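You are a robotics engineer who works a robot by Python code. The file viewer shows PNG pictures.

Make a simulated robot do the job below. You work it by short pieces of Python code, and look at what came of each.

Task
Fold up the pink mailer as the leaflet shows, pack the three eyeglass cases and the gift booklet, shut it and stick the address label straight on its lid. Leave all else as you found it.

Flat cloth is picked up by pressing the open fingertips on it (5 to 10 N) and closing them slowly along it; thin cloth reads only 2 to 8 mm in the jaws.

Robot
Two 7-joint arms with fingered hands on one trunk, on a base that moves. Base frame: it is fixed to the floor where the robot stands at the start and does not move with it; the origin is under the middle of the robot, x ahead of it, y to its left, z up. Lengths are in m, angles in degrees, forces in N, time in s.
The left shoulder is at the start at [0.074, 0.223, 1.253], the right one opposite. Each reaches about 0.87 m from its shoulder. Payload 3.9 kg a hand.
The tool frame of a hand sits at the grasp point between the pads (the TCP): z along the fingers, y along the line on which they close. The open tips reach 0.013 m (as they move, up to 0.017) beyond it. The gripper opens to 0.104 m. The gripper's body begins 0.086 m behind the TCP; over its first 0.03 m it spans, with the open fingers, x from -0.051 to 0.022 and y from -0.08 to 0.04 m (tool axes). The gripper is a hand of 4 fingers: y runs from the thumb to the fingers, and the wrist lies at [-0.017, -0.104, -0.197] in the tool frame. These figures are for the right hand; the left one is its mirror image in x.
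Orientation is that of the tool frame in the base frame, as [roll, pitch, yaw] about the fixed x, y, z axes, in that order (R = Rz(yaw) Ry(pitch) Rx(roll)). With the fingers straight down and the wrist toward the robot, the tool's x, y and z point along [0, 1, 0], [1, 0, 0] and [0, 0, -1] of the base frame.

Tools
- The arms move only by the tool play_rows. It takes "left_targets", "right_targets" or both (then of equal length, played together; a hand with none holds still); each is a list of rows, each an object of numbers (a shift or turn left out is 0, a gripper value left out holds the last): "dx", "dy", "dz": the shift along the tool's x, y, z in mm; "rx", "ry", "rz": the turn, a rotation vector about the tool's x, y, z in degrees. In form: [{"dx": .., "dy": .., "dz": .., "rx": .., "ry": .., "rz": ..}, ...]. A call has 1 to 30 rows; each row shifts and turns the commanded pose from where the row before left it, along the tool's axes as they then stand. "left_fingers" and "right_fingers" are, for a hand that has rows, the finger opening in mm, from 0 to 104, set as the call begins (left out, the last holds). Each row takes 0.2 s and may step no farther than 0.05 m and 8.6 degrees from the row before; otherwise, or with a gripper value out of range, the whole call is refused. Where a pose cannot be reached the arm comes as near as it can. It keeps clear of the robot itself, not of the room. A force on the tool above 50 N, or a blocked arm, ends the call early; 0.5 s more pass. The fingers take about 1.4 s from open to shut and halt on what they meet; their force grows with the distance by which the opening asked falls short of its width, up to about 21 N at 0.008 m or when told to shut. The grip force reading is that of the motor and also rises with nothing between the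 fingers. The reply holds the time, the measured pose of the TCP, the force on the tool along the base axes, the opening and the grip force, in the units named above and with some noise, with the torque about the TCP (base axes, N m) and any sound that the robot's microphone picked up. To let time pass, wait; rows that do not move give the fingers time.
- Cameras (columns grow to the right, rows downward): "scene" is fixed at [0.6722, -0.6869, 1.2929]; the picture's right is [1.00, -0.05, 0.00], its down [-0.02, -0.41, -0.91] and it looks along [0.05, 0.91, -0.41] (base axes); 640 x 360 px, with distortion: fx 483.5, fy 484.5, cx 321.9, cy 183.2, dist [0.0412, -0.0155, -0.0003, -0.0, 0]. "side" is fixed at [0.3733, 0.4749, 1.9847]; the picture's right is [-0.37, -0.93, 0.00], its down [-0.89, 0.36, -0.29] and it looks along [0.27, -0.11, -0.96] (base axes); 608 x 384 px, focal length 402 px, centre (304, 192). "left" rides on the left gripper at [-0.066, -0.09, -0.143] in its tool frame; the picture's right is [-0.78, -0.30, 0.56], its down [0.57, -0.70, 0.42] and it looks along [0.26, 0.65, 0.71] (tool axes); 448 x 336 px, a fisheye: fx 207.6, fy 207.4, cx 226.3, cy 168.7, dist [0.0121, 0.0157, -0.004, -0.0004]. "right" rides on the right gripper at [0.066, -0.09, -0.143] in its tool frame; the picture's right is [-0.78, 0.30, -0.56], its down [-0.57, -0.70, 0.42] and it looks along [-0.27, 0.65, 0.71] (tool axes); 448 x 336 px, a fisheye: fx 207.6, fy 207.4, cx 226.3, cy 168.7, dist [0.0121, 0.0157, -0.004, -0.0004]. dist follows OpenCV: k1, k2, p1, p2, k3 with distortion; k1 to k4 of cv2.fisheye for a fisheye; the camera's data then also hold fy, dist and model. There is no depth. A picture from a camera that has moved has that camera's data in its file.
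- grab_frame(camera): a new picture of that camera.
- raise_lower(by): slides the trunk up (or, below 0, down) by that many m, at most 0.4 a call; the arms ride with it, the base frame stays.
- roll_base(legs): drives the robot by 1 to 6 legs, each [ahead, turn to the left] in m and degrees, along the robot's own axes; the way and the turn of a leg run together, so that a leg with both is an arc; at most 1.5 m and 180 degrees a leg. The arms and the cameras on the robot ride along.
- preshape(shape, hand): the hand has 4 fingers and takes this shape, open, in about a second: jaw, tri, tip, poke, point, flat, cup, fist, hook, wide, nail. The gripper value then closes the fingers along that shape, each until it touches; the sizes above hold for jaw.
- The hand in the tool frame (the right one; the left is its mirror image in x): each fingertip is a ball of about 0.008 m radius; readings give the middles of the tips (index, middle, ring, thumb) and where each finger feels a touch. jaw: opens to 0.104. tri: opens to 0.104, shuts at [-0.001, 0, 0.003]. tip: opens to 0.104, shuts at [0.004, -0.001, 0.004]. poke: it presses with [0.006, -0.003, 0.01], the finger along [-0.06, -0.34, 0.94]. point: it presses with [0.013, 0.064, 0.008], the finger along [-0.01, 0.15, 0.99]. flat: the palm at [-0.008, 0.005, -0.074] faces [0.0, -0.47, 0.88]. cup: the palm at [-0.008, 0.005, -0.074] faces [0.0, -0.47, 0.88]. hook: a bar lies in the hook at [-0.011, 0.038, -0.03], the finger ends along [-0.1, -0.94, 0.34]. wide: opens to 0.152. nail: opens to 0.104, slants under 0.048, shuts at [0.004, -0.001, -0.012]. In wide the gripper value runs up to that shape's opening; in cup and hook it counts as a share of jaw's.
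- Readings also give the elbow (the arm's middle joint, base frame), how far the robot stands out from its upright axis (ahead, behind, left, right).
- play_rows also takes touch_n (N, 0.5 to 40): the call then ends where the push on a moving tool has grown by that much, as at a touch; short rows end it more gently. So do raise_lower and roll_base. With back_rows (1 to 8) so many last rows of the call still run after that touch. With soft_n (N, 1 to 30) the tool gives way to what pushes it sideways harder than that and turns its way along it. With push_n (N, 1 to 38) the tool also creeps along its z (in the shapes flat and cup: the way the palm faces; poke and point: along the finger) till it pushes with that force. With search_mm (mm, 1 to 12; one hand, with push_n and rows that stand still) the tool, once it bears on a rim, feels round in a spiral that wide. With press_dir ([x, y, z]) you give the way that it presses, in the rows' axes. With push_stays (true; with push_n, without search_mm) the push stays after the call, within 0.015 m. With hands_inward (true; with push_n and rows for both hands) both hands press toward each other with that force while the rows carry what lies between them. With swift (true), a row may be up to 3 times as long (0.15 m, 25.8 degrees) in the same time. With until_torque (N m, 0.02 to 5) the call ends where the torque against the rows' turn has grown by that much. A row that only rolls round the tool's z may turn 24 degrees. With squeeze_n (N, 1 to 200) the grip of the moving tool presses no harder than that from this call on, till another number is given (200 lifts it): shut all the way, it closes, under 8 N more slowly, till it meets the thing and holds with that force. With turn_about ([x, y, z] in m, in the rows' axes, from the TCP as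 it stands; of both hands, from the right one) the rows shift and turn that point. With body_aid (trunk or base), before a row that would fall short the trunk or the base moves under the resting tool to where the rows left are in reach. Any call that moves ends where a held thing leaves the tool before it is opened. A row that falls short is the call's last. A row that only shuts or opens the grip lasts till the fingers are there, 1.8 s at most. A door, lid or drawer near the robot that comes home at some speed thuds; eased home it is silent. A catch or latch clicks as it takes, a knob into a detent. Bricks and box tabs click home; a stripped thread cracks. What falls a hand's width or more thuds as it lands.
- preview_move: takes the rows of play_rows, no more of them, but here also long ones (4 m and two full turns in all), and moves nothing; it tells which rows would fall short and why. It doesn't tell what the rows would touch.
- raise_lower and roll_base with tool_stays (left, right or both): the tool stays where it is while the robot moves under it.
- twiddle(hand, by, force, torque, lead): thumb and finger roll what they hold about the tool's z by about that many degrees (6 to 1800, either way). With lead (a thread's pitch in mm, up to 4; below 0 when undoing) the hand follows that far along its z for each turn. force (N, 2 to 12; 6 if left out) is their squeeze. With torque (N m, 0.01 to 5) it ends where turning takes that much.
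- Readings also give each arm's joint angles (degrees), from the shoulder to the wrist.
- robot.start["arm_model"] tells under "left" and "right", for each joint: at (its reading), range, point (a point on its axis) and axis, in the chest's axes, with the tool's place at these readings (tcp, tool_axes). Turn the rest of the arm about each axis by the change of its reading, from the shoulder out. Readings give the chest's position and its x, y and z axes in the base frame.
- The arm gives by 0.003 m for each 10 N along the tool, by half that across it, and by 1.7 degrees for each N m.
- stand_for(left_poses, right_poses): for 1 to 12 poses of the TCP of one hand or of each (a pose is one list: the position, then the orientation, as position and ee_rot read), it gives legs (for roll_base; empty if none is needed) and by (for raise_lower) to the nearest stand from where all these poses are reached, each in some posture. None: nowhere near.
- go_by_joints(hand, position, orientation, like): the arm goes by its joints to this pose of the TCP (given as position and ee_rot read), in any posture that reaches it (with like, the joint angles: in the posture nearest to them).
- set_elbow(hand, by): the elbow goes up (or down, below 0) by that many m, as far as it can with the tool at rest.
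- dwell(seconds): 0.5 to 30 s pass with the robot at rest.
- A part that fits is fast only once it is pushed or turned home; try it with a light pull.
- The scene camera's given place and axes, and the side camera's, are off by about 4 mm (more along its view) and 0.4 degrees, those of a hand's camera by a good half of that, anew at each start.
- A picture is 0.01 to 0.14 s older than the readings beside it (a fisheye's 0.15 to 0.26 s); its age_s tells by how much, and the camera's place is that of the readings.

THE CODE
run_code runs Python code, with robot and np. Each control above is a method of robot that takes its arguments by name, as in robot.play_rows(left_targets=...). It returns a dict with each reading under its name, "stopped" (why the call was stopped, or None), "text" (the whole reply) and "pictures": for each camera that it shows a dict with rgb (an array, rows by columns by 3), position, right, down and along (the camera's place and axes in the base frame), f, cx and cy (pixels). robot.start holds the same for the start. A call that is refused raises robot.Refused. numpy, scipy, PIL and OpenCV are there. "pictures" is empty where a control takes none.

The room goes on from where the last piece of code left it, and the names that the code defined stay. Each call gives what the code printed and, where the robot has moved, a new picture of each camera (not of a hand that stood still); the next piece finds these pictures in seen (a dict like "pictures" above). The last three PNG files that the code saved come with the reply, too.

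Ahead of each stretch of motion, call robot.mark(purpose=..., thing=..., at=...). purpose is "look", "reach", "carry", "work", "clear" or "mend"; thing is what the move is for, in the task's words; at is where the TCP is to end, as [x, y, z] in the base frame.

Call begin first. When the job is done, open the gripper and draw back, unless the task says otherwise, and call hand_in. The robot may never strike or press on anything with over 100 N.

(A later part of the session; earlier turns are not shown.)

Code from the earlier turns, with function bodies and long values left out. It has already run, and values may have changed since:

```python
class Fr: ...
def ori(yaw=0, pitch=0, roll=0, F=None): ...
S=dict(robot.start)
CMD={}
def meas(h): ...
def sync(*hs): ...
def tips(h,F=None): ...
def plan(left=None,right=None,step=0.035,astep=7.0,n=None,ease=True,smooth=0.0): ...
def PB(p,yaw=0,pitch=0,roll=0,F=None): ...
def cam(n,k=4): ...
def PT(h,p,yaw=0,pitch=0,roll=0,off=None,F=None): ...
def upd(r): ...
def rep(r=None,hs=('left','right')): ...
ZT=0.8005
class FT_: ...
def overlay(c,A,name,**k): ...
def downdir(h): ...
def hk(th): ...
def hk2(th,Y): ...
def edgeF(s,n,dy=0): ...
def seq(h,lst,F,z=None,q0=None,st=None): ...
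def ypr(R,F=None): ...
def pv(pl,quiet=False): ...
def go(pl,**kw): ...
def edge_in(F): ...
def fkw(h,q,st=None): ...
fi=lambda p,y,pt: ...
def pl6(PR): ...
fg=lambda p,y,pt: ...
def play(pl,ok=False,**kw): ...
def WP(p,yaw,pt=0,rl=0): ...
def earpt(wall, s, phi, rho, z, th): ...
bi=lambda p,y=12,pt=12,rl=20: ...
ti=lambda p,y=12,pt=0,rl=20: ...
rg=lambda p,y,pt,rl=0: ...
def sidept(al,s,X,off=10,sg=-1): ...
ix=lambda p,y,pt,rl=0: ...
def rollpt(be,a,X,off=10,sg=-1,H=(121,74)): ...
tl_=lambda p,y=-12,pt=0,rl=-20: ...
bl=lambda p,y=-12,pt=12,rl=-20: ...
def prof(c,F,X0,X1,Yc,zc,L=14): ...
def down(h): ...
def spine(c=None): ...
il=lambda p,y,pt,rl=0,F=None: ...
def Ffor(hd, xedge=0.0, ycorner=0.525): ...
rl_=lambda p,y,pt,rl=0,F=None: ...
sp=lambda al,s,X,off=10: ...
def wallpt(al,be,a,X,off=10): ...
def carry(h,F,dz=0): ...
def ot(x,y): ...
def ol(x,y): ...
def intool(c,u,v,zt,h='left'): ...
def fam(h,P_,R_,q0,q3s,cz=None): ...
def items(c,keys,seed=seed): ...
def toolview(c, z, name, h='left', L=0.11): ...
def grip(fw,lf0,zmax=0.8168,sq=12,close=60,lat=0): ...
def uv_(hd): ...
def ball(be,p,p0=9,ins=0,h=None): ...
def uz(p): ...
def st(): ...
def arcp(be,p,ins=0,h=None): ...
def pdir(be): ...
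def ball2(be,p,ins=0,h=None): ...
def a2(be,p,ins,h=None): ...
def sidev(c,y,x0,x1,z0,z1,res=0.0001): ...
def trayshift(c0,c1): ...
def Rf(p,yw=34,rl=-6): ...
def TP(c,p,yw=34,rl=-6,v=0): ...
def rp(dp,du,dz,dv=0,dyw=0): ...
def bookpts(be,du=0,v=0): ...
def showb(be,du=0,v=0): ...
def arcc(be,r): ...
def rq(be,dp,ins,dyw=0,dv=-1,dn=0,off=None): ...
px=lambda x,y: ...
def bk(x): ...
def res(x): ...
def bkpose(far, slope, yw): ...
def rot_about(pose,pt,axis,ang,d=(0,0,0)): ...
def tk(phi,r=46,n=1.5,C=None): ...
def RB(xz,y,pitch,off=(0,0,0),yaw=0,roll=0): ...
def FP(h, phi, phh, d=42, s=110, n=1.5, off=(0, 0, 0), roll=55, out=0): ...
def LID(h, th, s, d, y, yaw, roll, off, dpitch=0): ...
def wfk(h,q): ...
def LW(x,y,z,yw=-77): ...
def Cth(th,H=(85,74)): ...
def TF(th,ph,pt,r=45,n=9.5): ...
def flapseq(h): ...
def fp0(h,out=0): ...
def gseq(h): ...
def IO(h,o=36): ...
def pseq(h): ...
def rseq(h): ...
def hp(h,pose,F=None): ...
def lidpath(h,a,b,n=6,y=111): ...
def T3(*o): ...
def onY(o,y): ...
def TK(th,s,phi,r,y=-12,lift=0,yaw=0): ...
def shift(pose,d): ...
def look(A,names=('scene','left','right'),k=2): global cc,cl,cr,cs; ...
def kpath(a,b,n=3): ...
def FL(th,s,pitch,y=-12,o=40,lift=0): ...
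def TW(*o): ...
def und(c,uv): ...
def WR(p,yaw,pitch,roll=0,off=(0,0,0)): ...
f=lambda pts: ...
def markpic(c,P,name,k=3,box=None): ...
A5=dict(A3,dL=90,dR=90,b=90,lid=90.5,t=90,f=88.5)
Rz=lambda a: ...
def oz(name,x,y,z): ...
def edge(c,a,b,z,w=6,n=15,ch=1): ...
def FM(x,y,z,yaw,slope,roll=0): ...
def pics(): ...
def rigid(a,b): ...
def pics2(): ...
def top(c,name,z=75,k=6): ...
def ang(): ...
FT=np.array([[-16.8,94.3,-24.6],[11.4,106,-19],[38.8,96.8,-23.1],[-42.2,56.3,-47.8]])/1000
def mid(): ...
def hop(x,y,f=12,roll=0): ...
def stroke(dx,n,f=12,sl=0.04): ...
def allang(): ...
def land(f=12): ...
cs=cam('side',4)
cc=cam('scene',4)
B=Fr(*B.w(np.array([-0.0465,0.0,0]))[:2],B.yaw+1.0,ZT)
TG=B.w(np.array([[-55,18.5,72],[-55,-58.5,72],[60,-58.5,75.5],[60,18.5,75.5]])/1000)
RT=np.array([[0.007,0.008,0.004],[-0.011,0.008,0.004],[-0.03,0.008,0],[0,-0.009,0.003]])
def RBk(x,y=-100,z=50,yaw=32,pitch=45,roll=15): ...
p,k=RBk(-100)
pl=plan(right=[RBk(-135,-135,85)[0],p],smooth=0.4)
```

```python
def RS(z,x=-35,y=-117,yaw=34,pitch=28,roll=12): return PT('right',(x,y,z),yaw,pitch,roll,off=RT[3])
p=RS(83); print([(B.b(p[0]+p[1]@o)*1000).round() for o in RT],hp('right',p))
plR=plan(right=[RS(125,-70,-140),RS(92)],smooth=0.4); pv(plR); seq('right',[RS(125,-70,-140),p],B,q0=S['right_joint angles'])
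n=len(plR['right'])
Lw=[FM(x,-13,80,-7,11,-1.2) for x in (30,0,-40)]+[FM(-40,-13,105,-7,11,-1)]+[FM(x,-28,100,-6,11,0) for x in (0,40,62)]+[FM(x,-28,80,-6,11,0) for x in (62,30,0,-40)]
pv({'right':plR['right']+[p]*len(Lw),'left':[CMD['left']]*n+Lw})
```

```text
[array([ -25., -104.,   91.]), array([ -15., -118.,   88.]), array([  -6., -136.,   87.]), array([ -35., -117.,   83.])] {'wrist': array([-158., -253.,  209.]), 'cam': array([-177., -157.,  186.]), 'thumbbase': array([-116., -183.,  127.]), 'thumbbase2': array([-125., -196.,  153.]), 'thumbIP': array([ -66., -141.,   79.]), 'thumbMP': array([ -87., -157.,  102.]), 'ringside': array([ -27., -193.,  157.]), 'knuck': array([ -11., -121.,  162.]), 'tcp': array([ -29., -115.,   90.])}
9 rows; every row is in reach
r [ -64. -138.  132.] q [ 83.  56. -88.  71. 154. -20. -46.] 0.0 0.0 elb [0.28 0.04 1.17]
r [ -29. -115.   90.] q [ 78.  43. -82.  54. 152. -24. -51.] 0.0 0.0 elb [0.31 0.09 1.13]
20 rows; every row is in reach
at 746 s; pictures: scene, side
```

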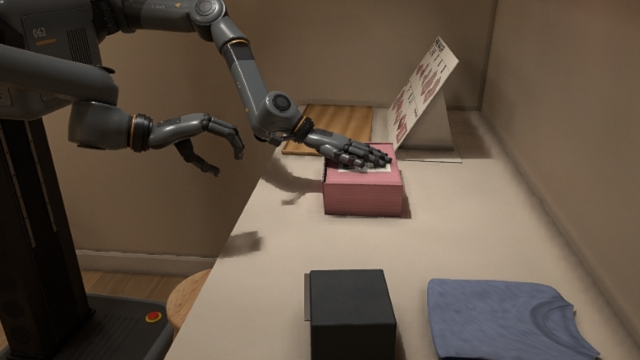

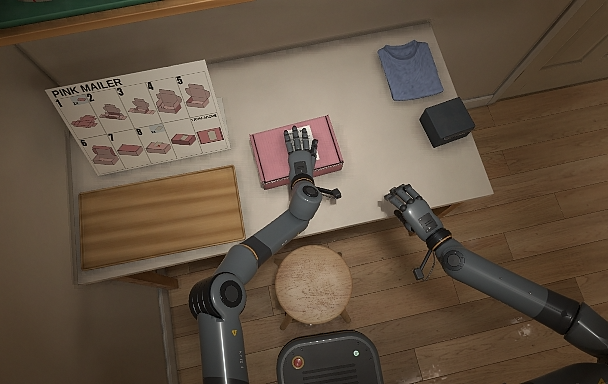

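```python
robot.mark(purpose='reach',thing='pink mailer',at=list(RS(82,y=-118.5)[0]))
r=go(plan(right=[RS(125,-70,-140),RS(91,y=-118.5)],smooth=0.4),rf=1,hold=1)
m=tips('right',B)[3]*1000; print(m)
robot.mark(purpose='work',thing='pink mailer',at=list(RS(82,y=-118.5)[0]))
r=go(plan(right=[shift(CMD['right'],(0,np.clip(-118.5-m[1],-4,4),-20))],step=0.003,ease=False),touch_n=10,ok=True)
r=upd(robot.dwell(seconds=0.5)); rep(r)
cs=cam('side',4); cc=cam('scene',4); cr=cam('right',2)
top(cs,'d.png',k=4); overlay(cc,A5,'b.png',only=['floor','f','b','sR','sL']); markpic(cr,TG,'a.png',3)
```

```text
t 748.6 stopped: None
  | left_touch: [-, [0.0105, 0.1043, -0.0145], [0.039, 0.0952, -0.0176], -]
  | right joints allow a turn about the tool's z of: [40.0, -20.0]
right B pos [ -27.3 -117.9   99.5] err [ 1.5 -1.9  1.8] F(B) [-0.6  0.9 -0.1] w 0.0 gf 20.9 q [74, 44, -74, 57, 137, -25, -41] elb [0.31 0.08 1.11]
    tips [[-26.9, -108.9, 99.7], [-17.7, -124.6, 96.2], [-7.7, -140.5, 95.3], [-28.3, -119.6, 96.0]]
[ -28.3127 -119.6453   96.0196]
t 750.7 stopped: stopped in row 7 (right hand): the force on the tool changed by as much as was asked; the commanded pose now lies on the row's line, as far along as the tool got
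  | left_touch: [-, [0.0107, 0.1006, -0.0091], -, -]
  | right joints allow a turn about the tool's z of: [40.0, -20.0]
  | stopped in row 7 (right hand): the force on the tool changed by as much as was asked; the commanded pose now lies on the row's line, as far along as the tool got
right B pos [ -25.8 -114.9   88.8] err [0. 0. 0.] F(B) [-0.7  0.7  3.4] w 0.0 gf 21.0 q [72, 43, -72, 56, 136, -24, -41] elb [0.31 0.08 1.11]
    tips [[-25.3, -105.9, 89.0], [-16.2, -121.7, 85.6], [-6.3, -137.6, 84.8], [-26.6, -116.2, 86.3]]
t 751.2 stopped: None
  | left_mean force: [1.51, 0.18, 5.41]
  | left_touch: [-, [0.0112, 0.1018, -0.0114], -, -]
  | right_mean force: [-0.48, 0.23, 3.44]
left B pos [-35.3 -15.5  30.3] err [ 0.6 -1.9  2.7] F(B) [0.6 0.4 3.2] w 0.0962 gf 0.0 q [90, 25, -119, 68, 30, -40, 117] elb [0.46 0.63 1.14]
    tips [[43.2, -40.7, 85.5], [56.6, -14.1, 81.0], [51.3, 14.0, 85.9], [-3.8, -60.6, 95.1]]
right B pos [ -25.8 -114.9   88.8] err [0. 0. 0.] F(B) [0.3 0.  3.1] w 0.0 gf 20.8 q [72, 43, -72, 56, 136, -24, -41] elb [0.3  0.08 1.11]
    tips [[-25.3, -105.9, 89.0], [-16.2, -121.7, 85.6], [-6.3, -137.6, 84.8], [-26.6, -116.2, 86.3]]
    touch(B) left [None, [57.3, -14.4, 75.5], None, None]
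at 751 s; pictures: scene, right, left, side, d.png, b.png, a.png
```

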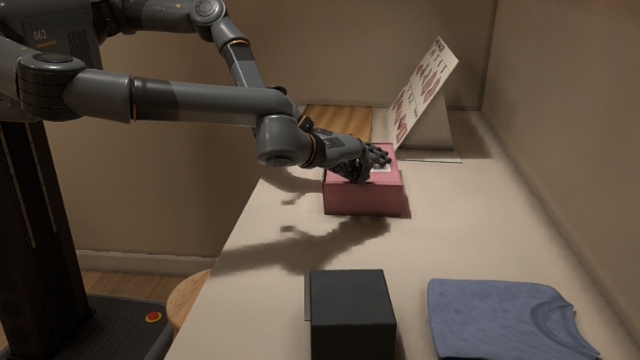

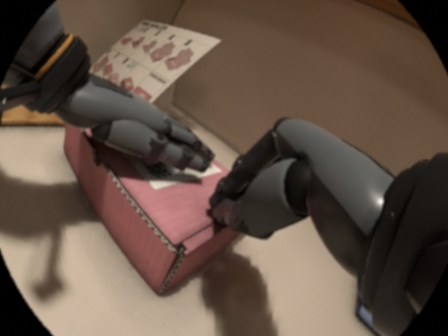

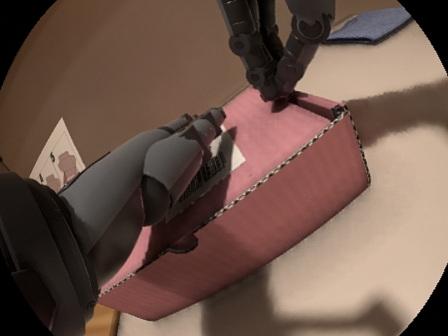

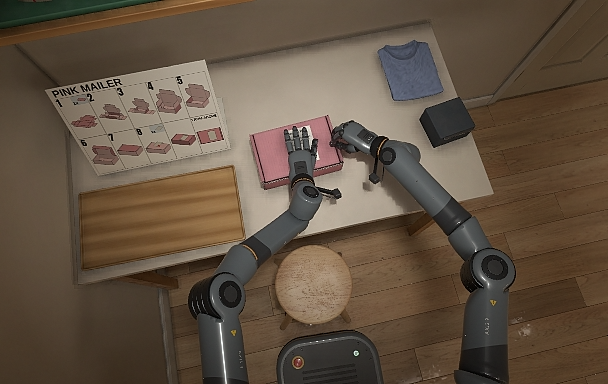

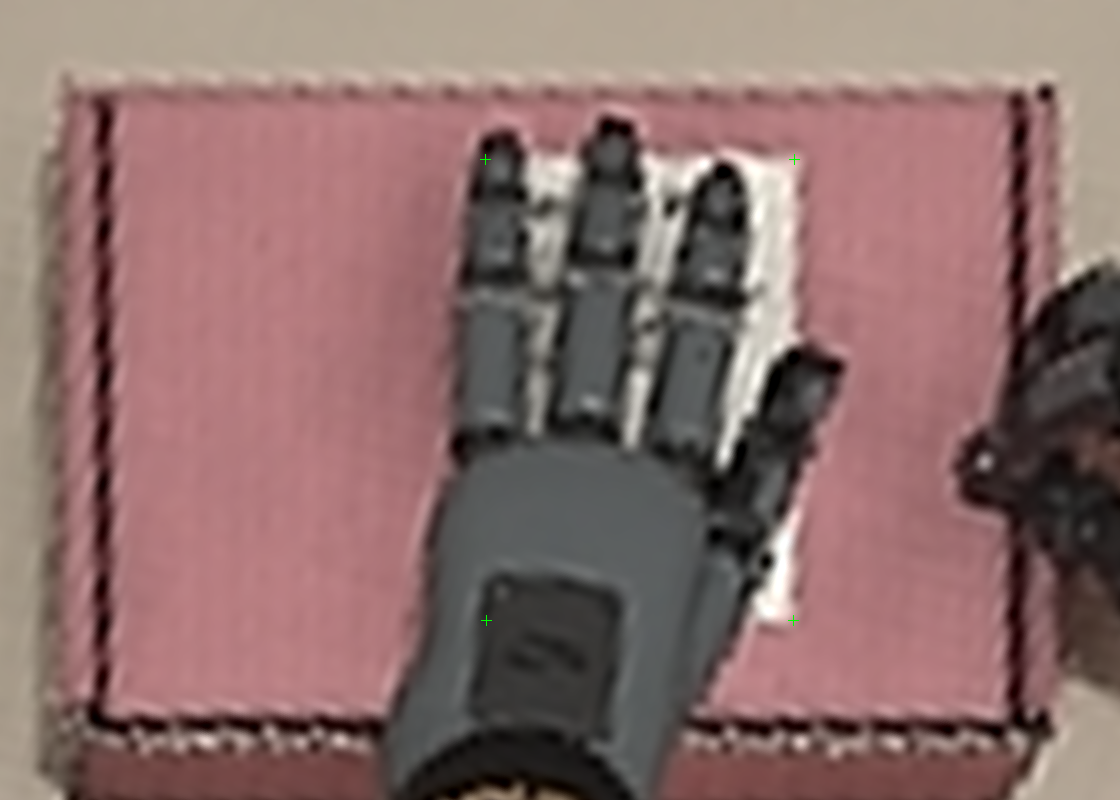

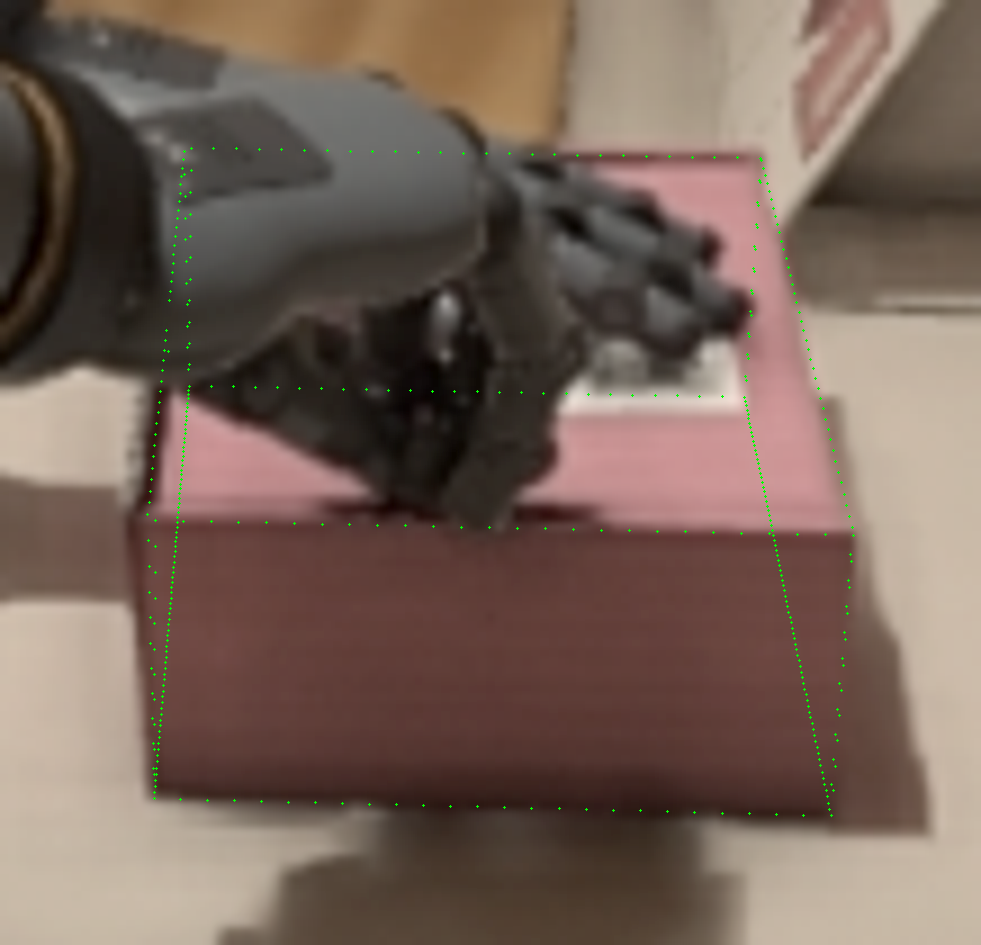

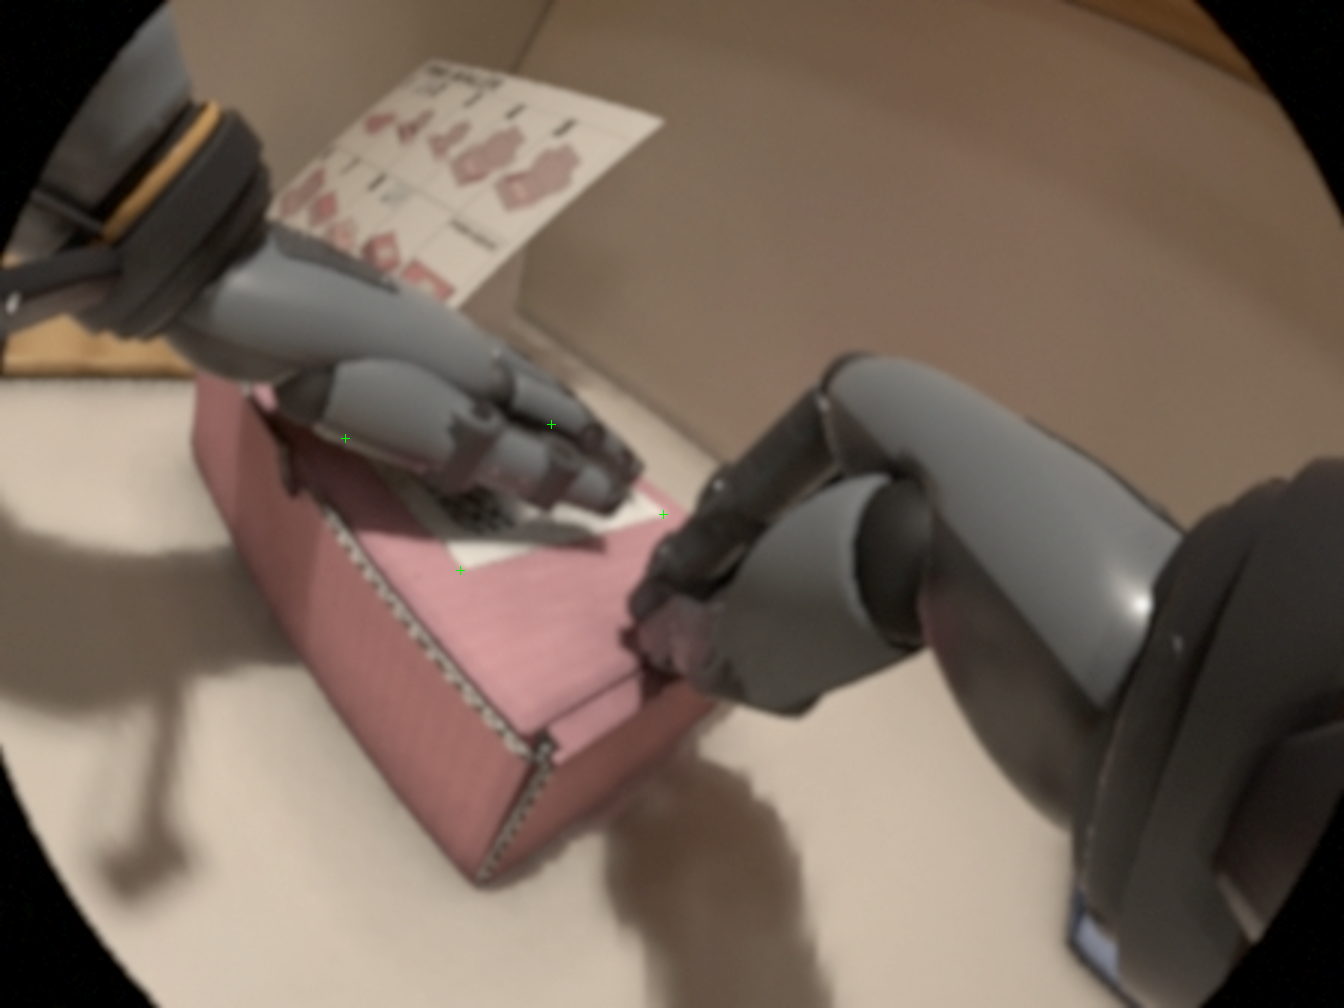

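```python
dn=list(CMD['right'][1].T@np.array([0,0,-1.]))
r=go({'right':[CMD['right']]*5},push_n=10,press_dir=dn,push_stays=True,ok=True)
robot.mark(purpose='work',thing='address label',at=list(FM(-40,-13,78,-7,11,-1.2)[0]))
c0=CMD['left']
r=go({'left':[shift(c0,(0,0,-2)),shift(c0,(0,0,-3)),shift(c0,(0,0,-3))]+[shift(c0,(-d,0,-3-d*0.04)) for d in np.arange(7,50,7)]},push_n=12,ok=True); rep(r,('right',))
cs=cam('side',4); cc=cam('scene',4); cr=cam('right',2)
top(cs,'d.png',k=4); markpic(cr,TG,'a.png',3)
```

```text
t 752.7 stopped: None
  | left_mean force: [0.42, 0.3, 3.11]
  | left_touch: [-, [0.0111, 0.1027, -0.0133], -, -]
  | right_mean force: [-0.42, -0.09, 8.2]
  | right_still pressing with: 10
  | right joints allow a turn about the tool's z of: [40.0, -20.0]
right B pos [ -26.  -114.9   88.4] err [0. 0. 0.] F(B) [-0.3  0.2 10.3] w 0.0 gf 21.0 q [72, 43, -72, 56, 135, -24, -42] elb [0.3  0.08 1.1 ]
    tips [[-25.5, -105.9, 88.6], [-16.4, -121.7, 85.3], [-6.6, -137.7, 84.5], [-26.8, -116.2, 85.9]]
t 755.2 stopped: None
  | left_touch: [[-0.0167, 0.0943, -0.0183], [0.0112, 0.1054, -0.0152], [0.039, 0.0949, -0.0189], -]
  | right_still pressing with: 10
  | left joints allow a turn about the tool's z of: [100.0, -80.0]
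left B pos [-84.9 -14.1  23.1] err [0. 0. 0.] F(B) [ 5.3 -0.5 11. ] w 0.0 gf 0.1 q [90, 30, -118, 81, 23, -49, 122] elb [0.47 0.65 1.15]
    tips [[-6.2, -39.4, 79.3], [9.4, -13.4, 79.4], [1.0, 15.3, 79.8], [-54.2, -59.3, 88.2]]
    touch(B) left [[-5.6, -39.6, 73.6], [9.1, -13.3, 74.3], [1.3, 15.7, 73.6], None]
t 755.2 stopped: None
  | left_touch: [[-0.0167, 0.0943, -0.0183], [0.0112, 0.1054, -0.0152], [0.039, 0.0949, -0.0189], -]
  | right_still pressing with: 10
  | left joints allow a turn about the tool's z of: [100.0, -80.0]
right B pos [ -26.1 -115.    88.3] err [-0.1 -0.  -0.1] F(B) [0.8 0.3 9.9] w 0.0 gf 21.2 q [72, 42, -72, 56, 135, -24, -42] elb [0.31 0.08 1.1 ]
    tips [[-25.6, -105.9, 88.5], [-15.8, -121.1, 85.0], [-6.6, -137.7, 84.4], [-26.9, -116.2, 85.8]]
at 755 s; pictures: scene, left, side, d.png, a.png
```

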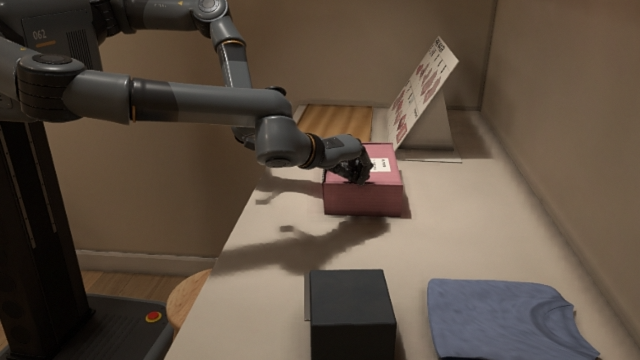

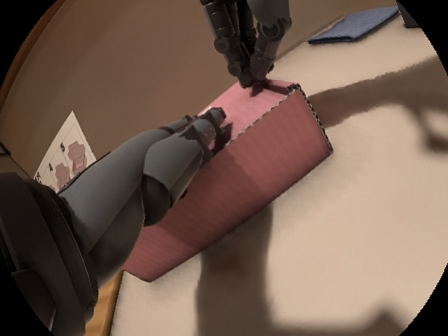

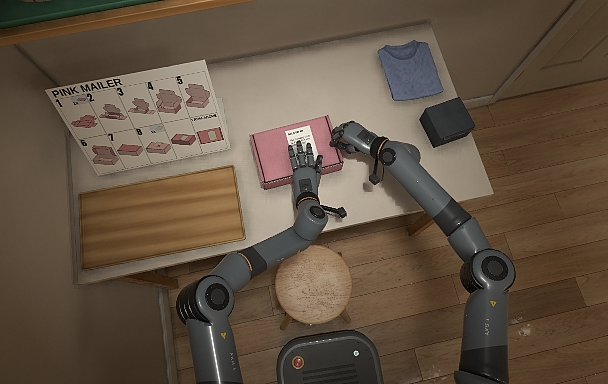

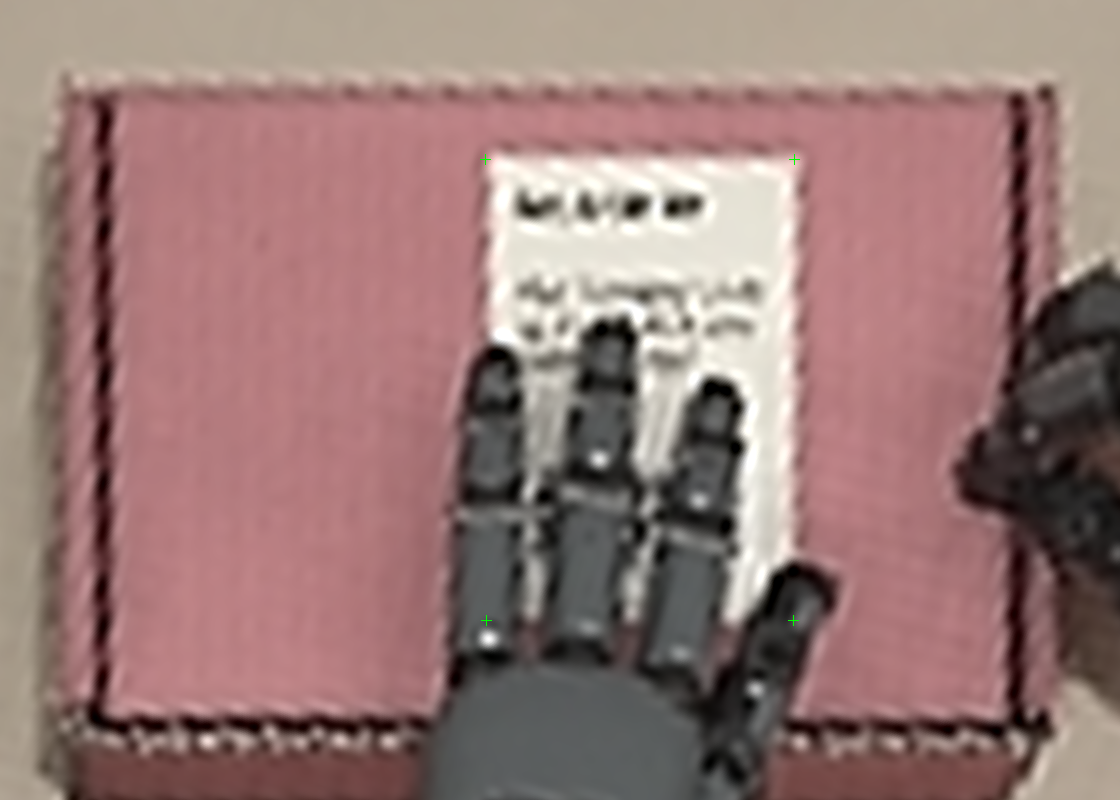

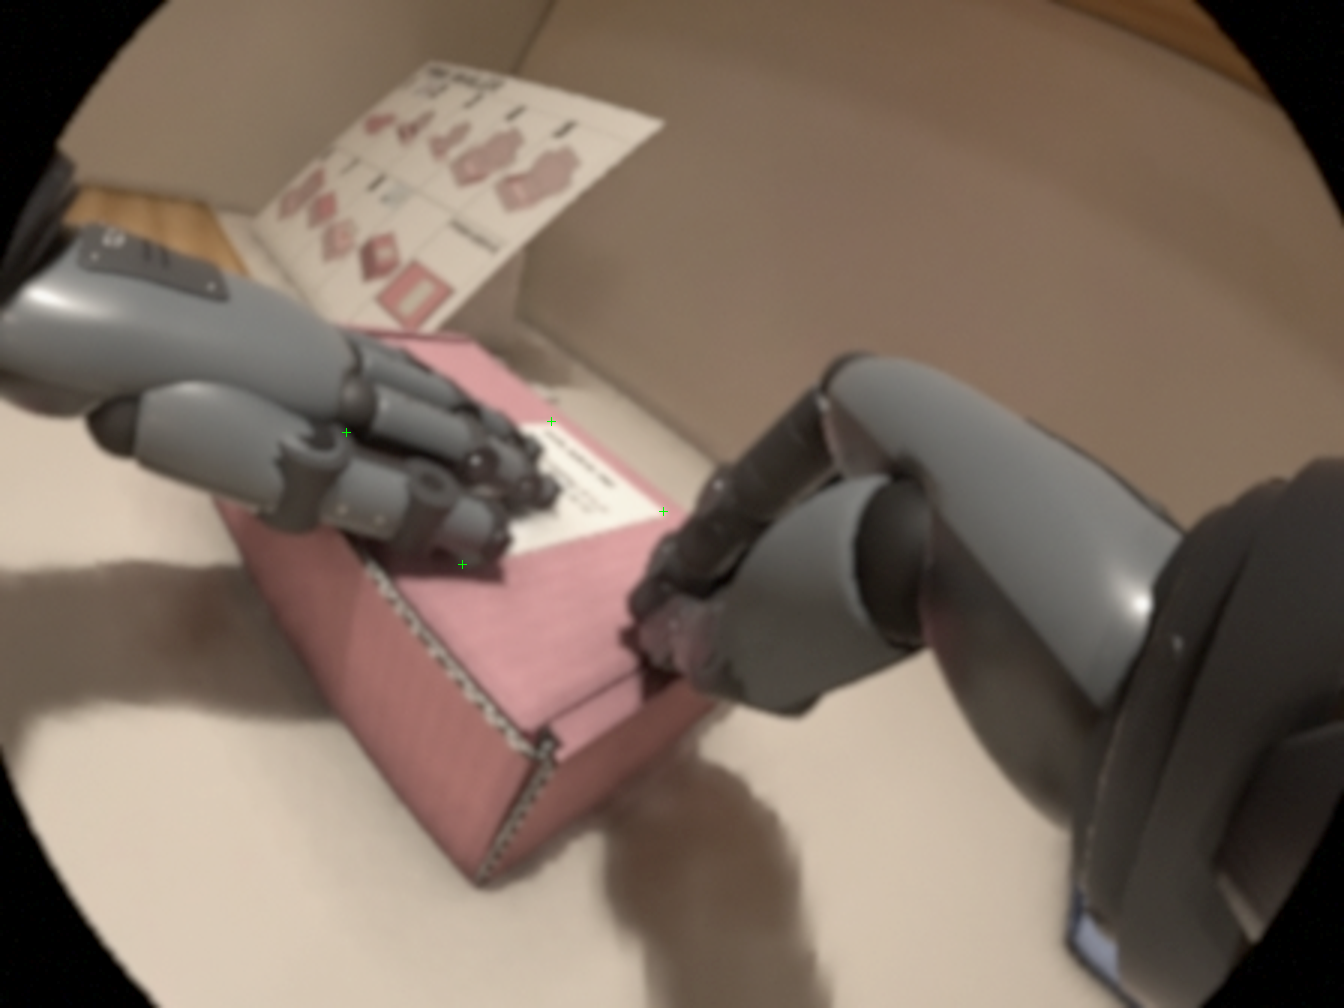

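```python
r=stroke(-44-mid()[0],8)
c0=CMD['left']
r=go({'left':[shift(c0,d) for d in [(2,0,5),(3,0,13),(4,0,22),(5,0,30)]]})
assert S.get('left_touch') is None and mid()[2]>88
sync('left')
robot.mark(purpose='reach',thing='address label',at=list(FM(67,-28.5,82,-5,11,0)[0]))
r=go(plan(left=[FM(10,-22,102,-6,11,-0.5),FM(67,-28.5,95,-5,11,0)],step=0.03,smooth=0.3))
assert S.get('left_touch') is None
robot.mark(purpose='work',thing='address label',at=list(FM(-40,-28.5,78,-5,11,0)[0]))
r=land(); rep(r,('right',))
cs=cam('side',4); cr=cam('right',2)
top(cs,'d.png',k=4); markpic(cr,TG,'a.png',3)
```

```text
t 757.3 stopped: None
  | left_touch: [[-0.0158, 0.0934, -0.0171], [0.0108, 0.1027, -0.0154], [0.0386, 0.0949, -0.0182], -]
  | right_still pressing with: 10
  | left joints allow a turn about the tool's z of: [140.0, -110.0]
left B pos [-138.5  -15.4   22.9] err [0. 0. 0.] F(B) [ 4.5 -0.4 10.8] w 0.0961 gf 0.1 q [90, 34, -116, 94, 20, -58, 125] elb [0.47 0.67 1.16]
    tips [[-60.6, -40.3, 79.2], [-45.8, -15.1, 78.7], [-51.6, 14.6, 77.5], [-107.7, -60.5, 88.1]]
    touch(B) left [[-59.4, -39.9, 72.0], [-47.0, -14.6, 73.3], [-52.0, 14.0, 72.7], None]
t 759.2 stopped: None
  | right_still pressing with: 10
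  | left joints allow a turn about the tool's z of: [140.0, -110.0]
left B pos [-134.7  -13.8   42.9] err [ -1.2   1.6 -10. ] F(B) [-0.5 -0.4  0.1] w 0.0961 gf 0.1 q [94, 36, -116, 96, 25, -56, 122] elb [0.47 0.67 1.18]
    tips [[-54.9, -39.0, 98.0], [-40.5, -13.4, 94.2], [-46.1, 15.9, 94.8], [-102.0, -59.2, 107.0]]
t 760.7 stopped: None
  | right_still pressing with: 10
  | left joints allow a turn about the tool's z of: [70.0, -40.0]
left B pos [-28.6 -32.   49. ] err [ 0.8 -0.5  3.2] F(B) [-0.   0.4 -0.8] w 0.0961 gf 0.0 q [92, 22, -115, 64, 42, -42, 106] elb [0.46 0.61 1.15]
    tips [[53.8, -55.5, 101.1], [67.1, -29.4, 97.3], [60.6, -0.3, 98.7], [7.6, -77.4, 111.2]]
t 762.6 stopped: None
  | left_mean force: [-0.86, 0.24, 10.64]
  | left_touch: [[-0.0178, 0.0948, -0.021], [0.0108, 0.1065, -0.0167], [0.0385, 0.0967, -0.0195], -]
  | right_mean force: [1.74, -0.55, 9.33]
  | right_still pressing with: 10
  | left joints allow a turn about the tool's z of: [70.0, -40.0]
left B pos [-29.3 -32.2  24.2] err [0. 0. 0.] F(B) [-0.1 -1.4 12.8] w 0.0 gf 0.1 q [88, 20, -116, 61, 35, -42, 110] elb [0.46 0.61 1.12]
    tips [[51.5, -57.3, 80.1], [66.4, -29.4, 80.4], [58.0, -1.0, 81.4], [4.1, -77.7, 87.8]]
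    touch(B) left [[51.3, -57.3, 75.4], [66.2, -29.9, 75.4], [58.5, -1.4, 74.8], None]
t 762.6 stopped: None
  | left_mean force: [-0.86, 0.24, 10.64]
  | left_touch: [[-0.0178, 0.0948, -0.021], [0.0108, 0.1065, -0.0167], [0.0385, 0.0967, -0.0195], -]
  | right_mean force: [1.74, -0.55, 9.33]
  | right_still pressing with: 10
  | left joints allow a turn about the tool's z of: [70.0, -40.0]
right B pos [ -27.5 -116.2   88.1] err [-1.5 -1.3 -0.3] F(B) [1.1 0.6 9.9] w 0.0 gf 21.6 q [72, 43, -72, 56, 135, -24, -42] elb [0.3  0.08 1.1 ]
    tips [[-27.0, -107.2, 88.3], [-17.1, -122.7, 84.8], [-8.0, -138.9, 84.3], [-28.3, -117.5, 85.6]]
at 763 s; pictures: scene, left, side, d.png, a.png
```

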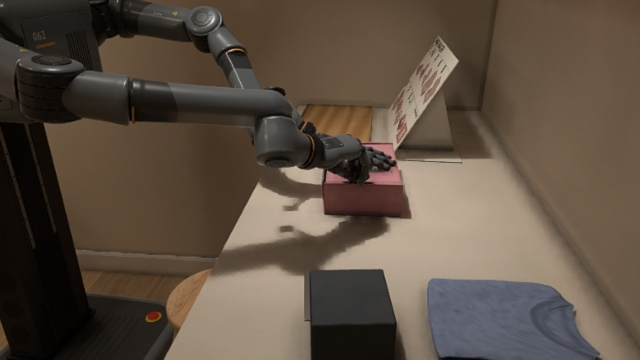

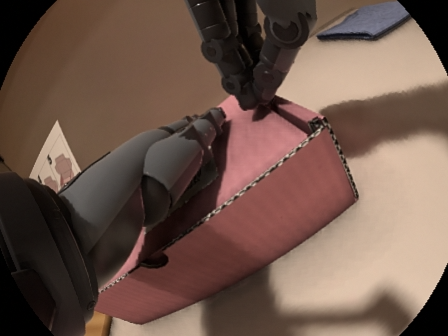

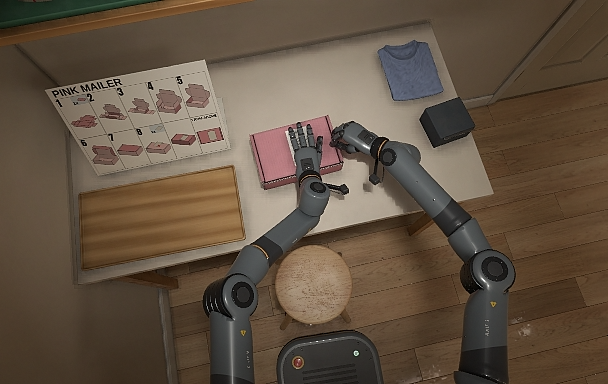

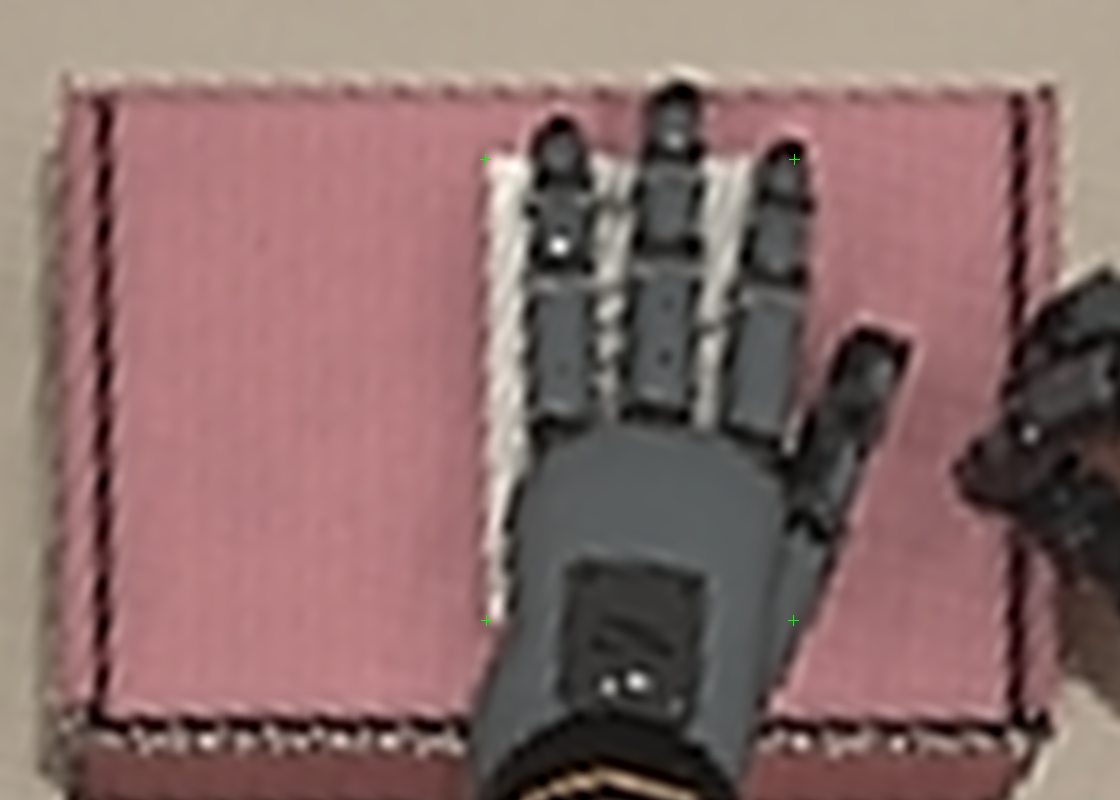

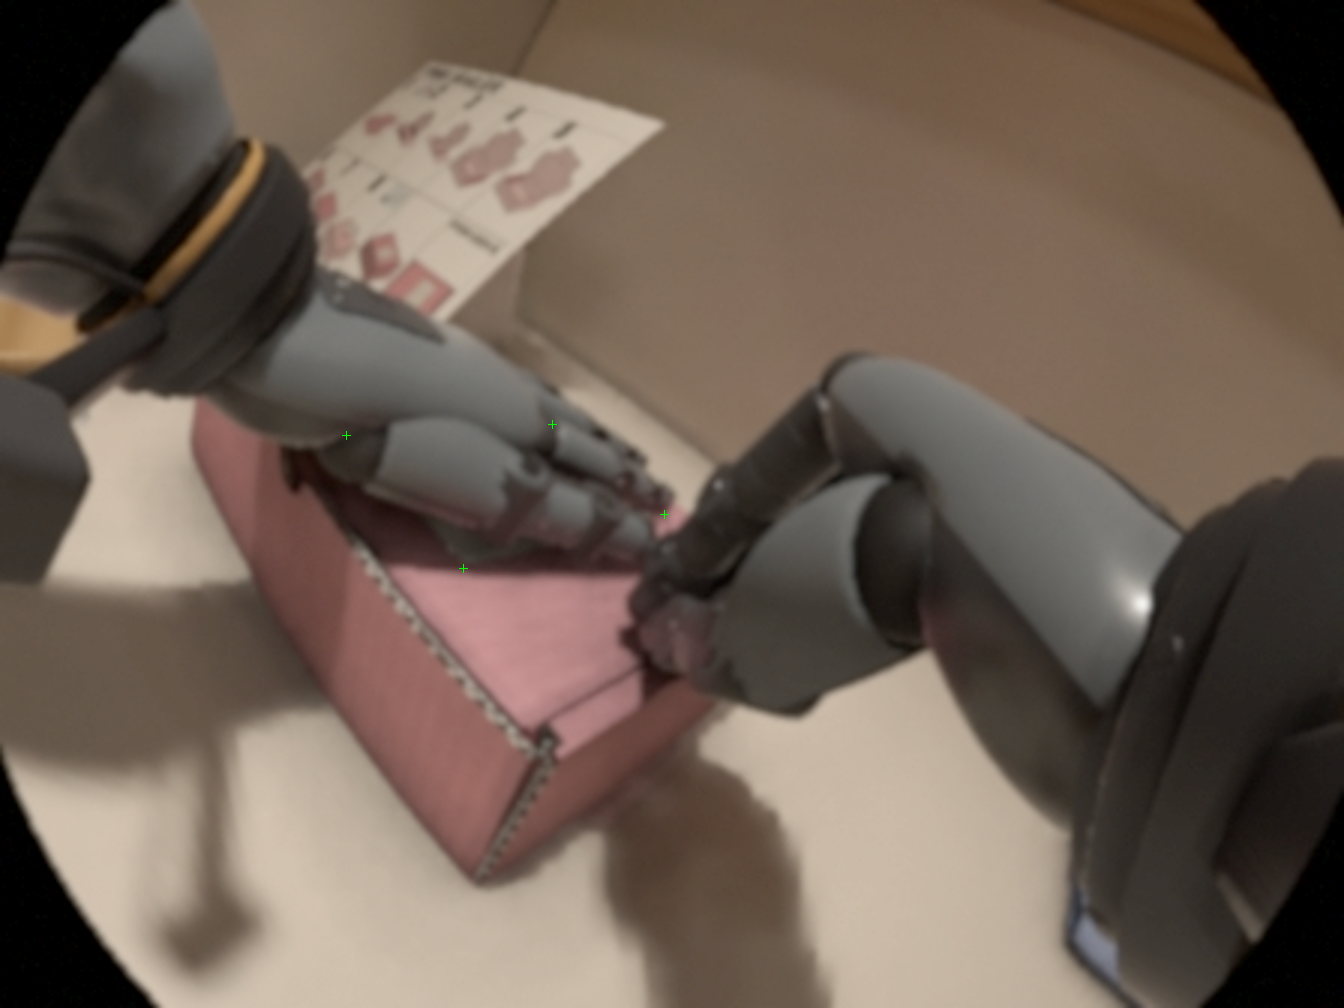

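```python
c0=CMD['left']; D=-41-mid()[0]
r=go({'left':[shift(c0,(D*t,2.5*min(1,t*4),D*t*0.04)) for t in np.linspace(0,1,17)[1:]]},push_n=12,ok=True); rep(r,('right',))
cs=cam('side',4); cr=cam('right',2)
top(cs,'d.png',k=4); markpic(cr,TG,'a.png',3)
```

```text
t 766.3 stopped: None
  | left_touch: [[-0.0163, 0.0931, -0.0176], [0.0111, 0.1049, -0.0146], [0.0394, 0.0953, -0.0181], -]
  | right_still pressing with: 10
  | left joints allow a turn about the tool's z of: [130.0, -80.0]
left B pos [-134.7  -30.3   25.6] err [0. 0. 0.] F(B) [ 3.2 -1.2  8.2] w 0.0 gf 0.0 q [89, 31, -112, 90, 26, -60, 119] elb [0.47 0.66 1.15]
    tips [[-54.7, -54.8, 78.8], [-38.6, -27.7, 78.7], [-47.9, 2.2, 79.1], [-100.2, -75.5, 88.9]]
    touch(B) left [[-53.7, -53.5, 71.9], [-39.3, -27.2, 72.7], [-47.1, 1.8, 72.9], None]
t 766.3 stopped: None
  | left_touch: [[-0.0163, 0.0931, -0.0176], [0.0111, 0.1049, -0.0146], [0.0394, 0.0953, -0.0181], -]
  | right_still pressing with: 10
  | left joints allow a turn about the tool's z of: [130.0, -80.0]
right B pos [ -27.1 -116.1   88.1] err [-1.1 -1.1 -0.3] F(B) [-3.   0.1 10.9] w 0.0 gf 21.0 q [72, 43, -72, 56, 135, -24, -42] elb [0.31 0.08 1.1 ]
    tips [[-26.6, -107.0, 88.3], [-16.7, -122.5, 84.7], [-7.6, -138.8, 84.1], [-27.9, -117.3, 85.6]]
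at 766 s; pictures: scene, left, side, d.png, a.png
```

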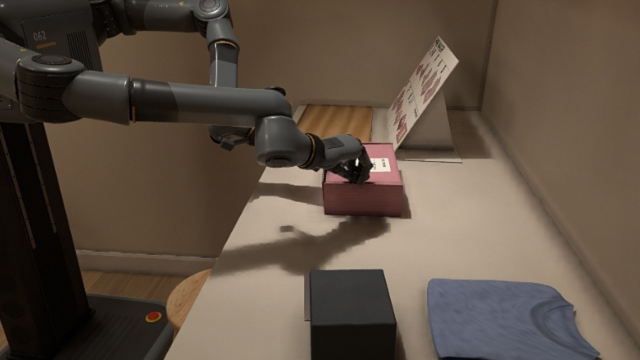

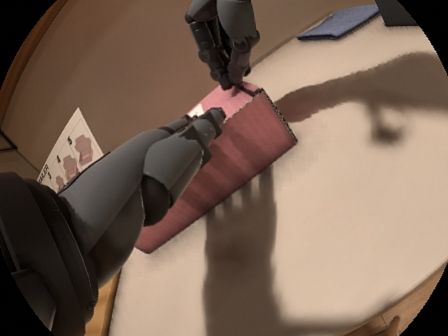

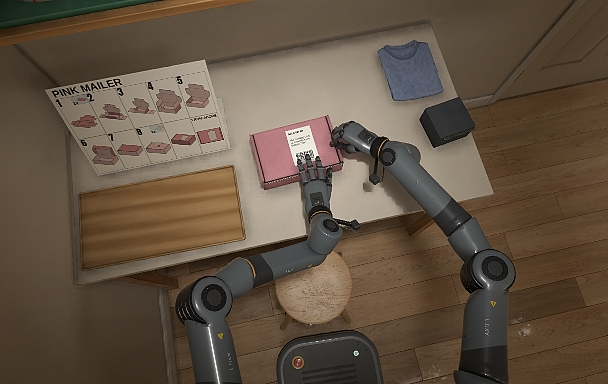

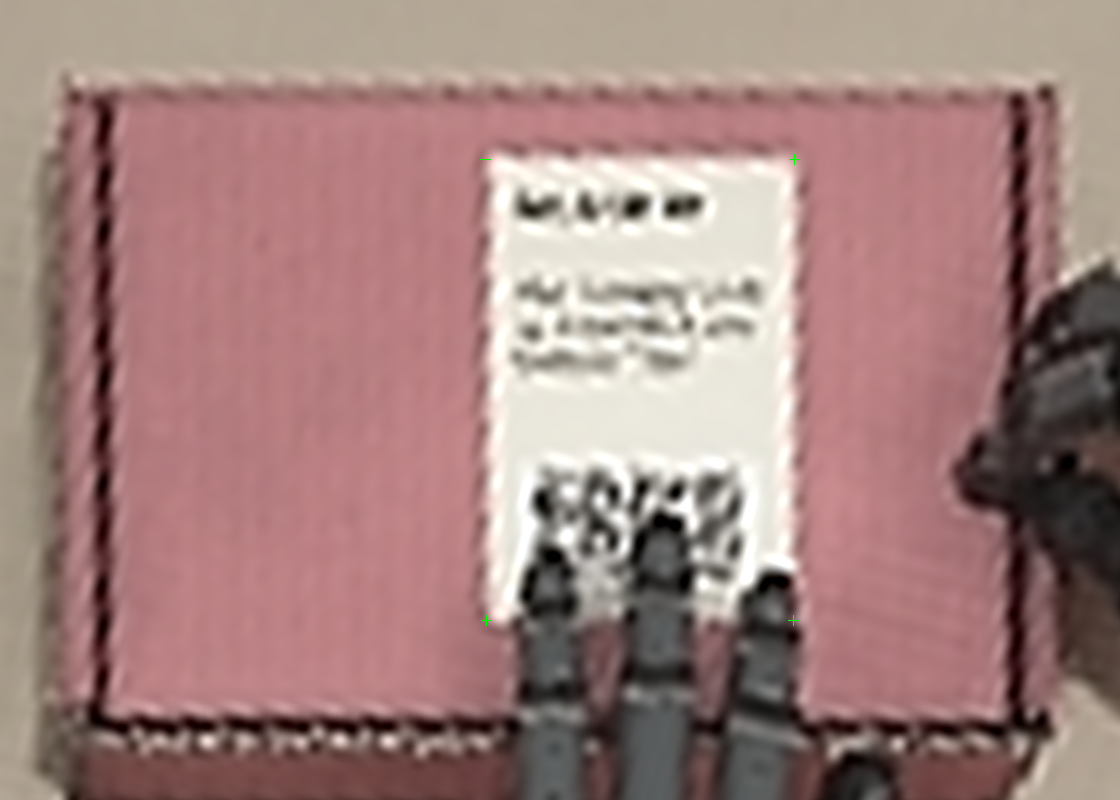

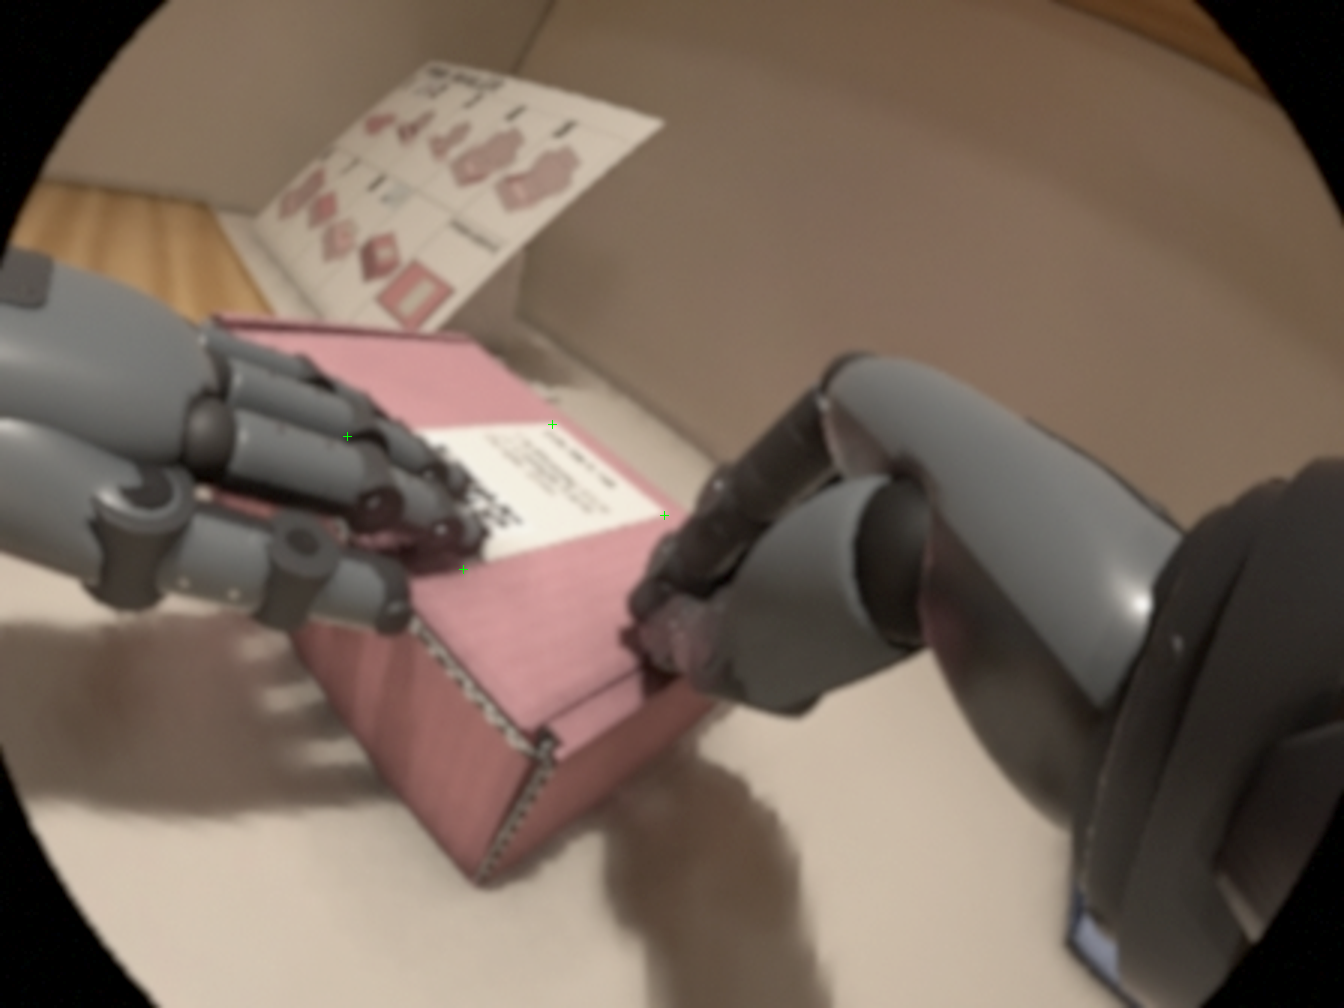

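```python
cL=CMD['left']; cR=CMD['right']
eL=FM(-150,110,200,-22,12,-5); eR=PB((-160,-235,200),25,35,5)
robot.mark(purpose='clear',thing='pink mailer',at=list(eL[0]))
pl={'left':[shift(cL,d) for d in [(2,0,5),(3,0,13),(3,0,23),(2,0,35),(0,2,48),(-3,6,62)]],
    'right':[shift(cR,d) for d in [(0,0,0),(0,0,1),(0,0,5),(0,0,12),(0,-1,24),(-2,-5,40)]]}
r=go(pl)
pl=plan(left=[eL],right=[eR],smooth=0.3)
r=go(pl,rf=80,hold=2)
r=upd(robot.dwell(seconds=2))
cs=cam('side',8); cc=cam('scene',6); cl=cam('left',3); cr=cam('right',3)
top(cs,'d.png',k=4); overlay(cc,A5,'b.png',only=['floor','f','b','sR','sL']); markpic(cl,TG,'a.png',3)
allang(); print('near',edge(cs,(-54,16),(-54,-56),72.5,w=6),'lid front',edge(cs,(-78,100),(-78,-100),71.5,w=3))
```

```text
t 768.7 stopped: None
  | left joints allow a turn about the tool's z of: [140.0, -110.0]
  | right joints allow a turn about the tool's z of: [40.0, -20.0]
left B pos [-139.8  -22.7   81.9] err [-2.1  1.6 -5.7] F(B) [ 0.4 -0.7 -0.8] w 0.0 gf 0.0 q [96, 37, -110, 99, 33, -61, 115] elb [0.47 0.67 1.19]
    tips [[-56.7, -46.6, 133.2], [-43.8, -20.3, 130.1], [-51.0, 8.2, 130.9], [-103.8, -68.1, 144.1]]
right B pos [ -30.  -120.4  120.8] err [-2.  -0.4 -7.6] F(B) [ 0.2 -0.3  0. ] w 0.0 gf 20.6 q [76, 47, -75, 61, 134, -24, -35] elb [0.3  0.07 1.12]
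    tips [[-29.5, -111.4, 121.0], [-19.6, -126.8, 117.3], [-10.5, -143.1, 116.6], [-30.8, -121.6, 118.3]]
t 770.6 stopped: None
  | left_mean force: [0.0, 0.01, -0.05]
  | right_mean force: [-0.63, -0.09, 0.21]
  | left joints allow a turn about the tool's z of: [50.0, -100.0]
  | right joints allow a turn about the tool's z of: [0.0, 0.0]
left B pos [-247.9  132.1  151.2] err [-2.5  0.2 -2.5] F(B) [ 0.3  0.4 -0.2] w 0.0 gf 0.0 q [98, 86, -116, 138, 20, -40, 100] elb [0.36 0.89 1.24]
    tips [[-171.6, 88.3, 200.0], [-152.0, 109.5, 194.0], [-150.5, 138.8, 192.8], [-222.0, 82.3, 215.1]]
right B pos [-157.9 -237.1  194.1] err [ 2.1 -2.1 -5.9] F(B) [-0.2 -0.1 -0.5] w 0.0814 gf 0.1 q [90, 88, -98, 108, 134, -1, -27] elb [ 0.14 -0.02  1.23]
    tips [[-124.5, -212.0, 218.8], [-115.5, -231.5, 215.5], [-107.3, -253.5, 216.9], [-194.1, -250.7, 164.5]]
far (array([ 60.4, -20. ]), -90.17) right (array([  5. , -58.5]), 179.37) left (array([ 5. , 17.9]), 179.4)
lid back (array([78.2,  0. ]), -89.93) right wall (array([  -0. , -124.8]), 179.85)
near (array([-53.9, -20. ]), -90.9) lid front (array([-78.1,   0. ]), -90.65)
at 773 s; pictures: scene, right, left, side, d.png, b.png, a.png
```

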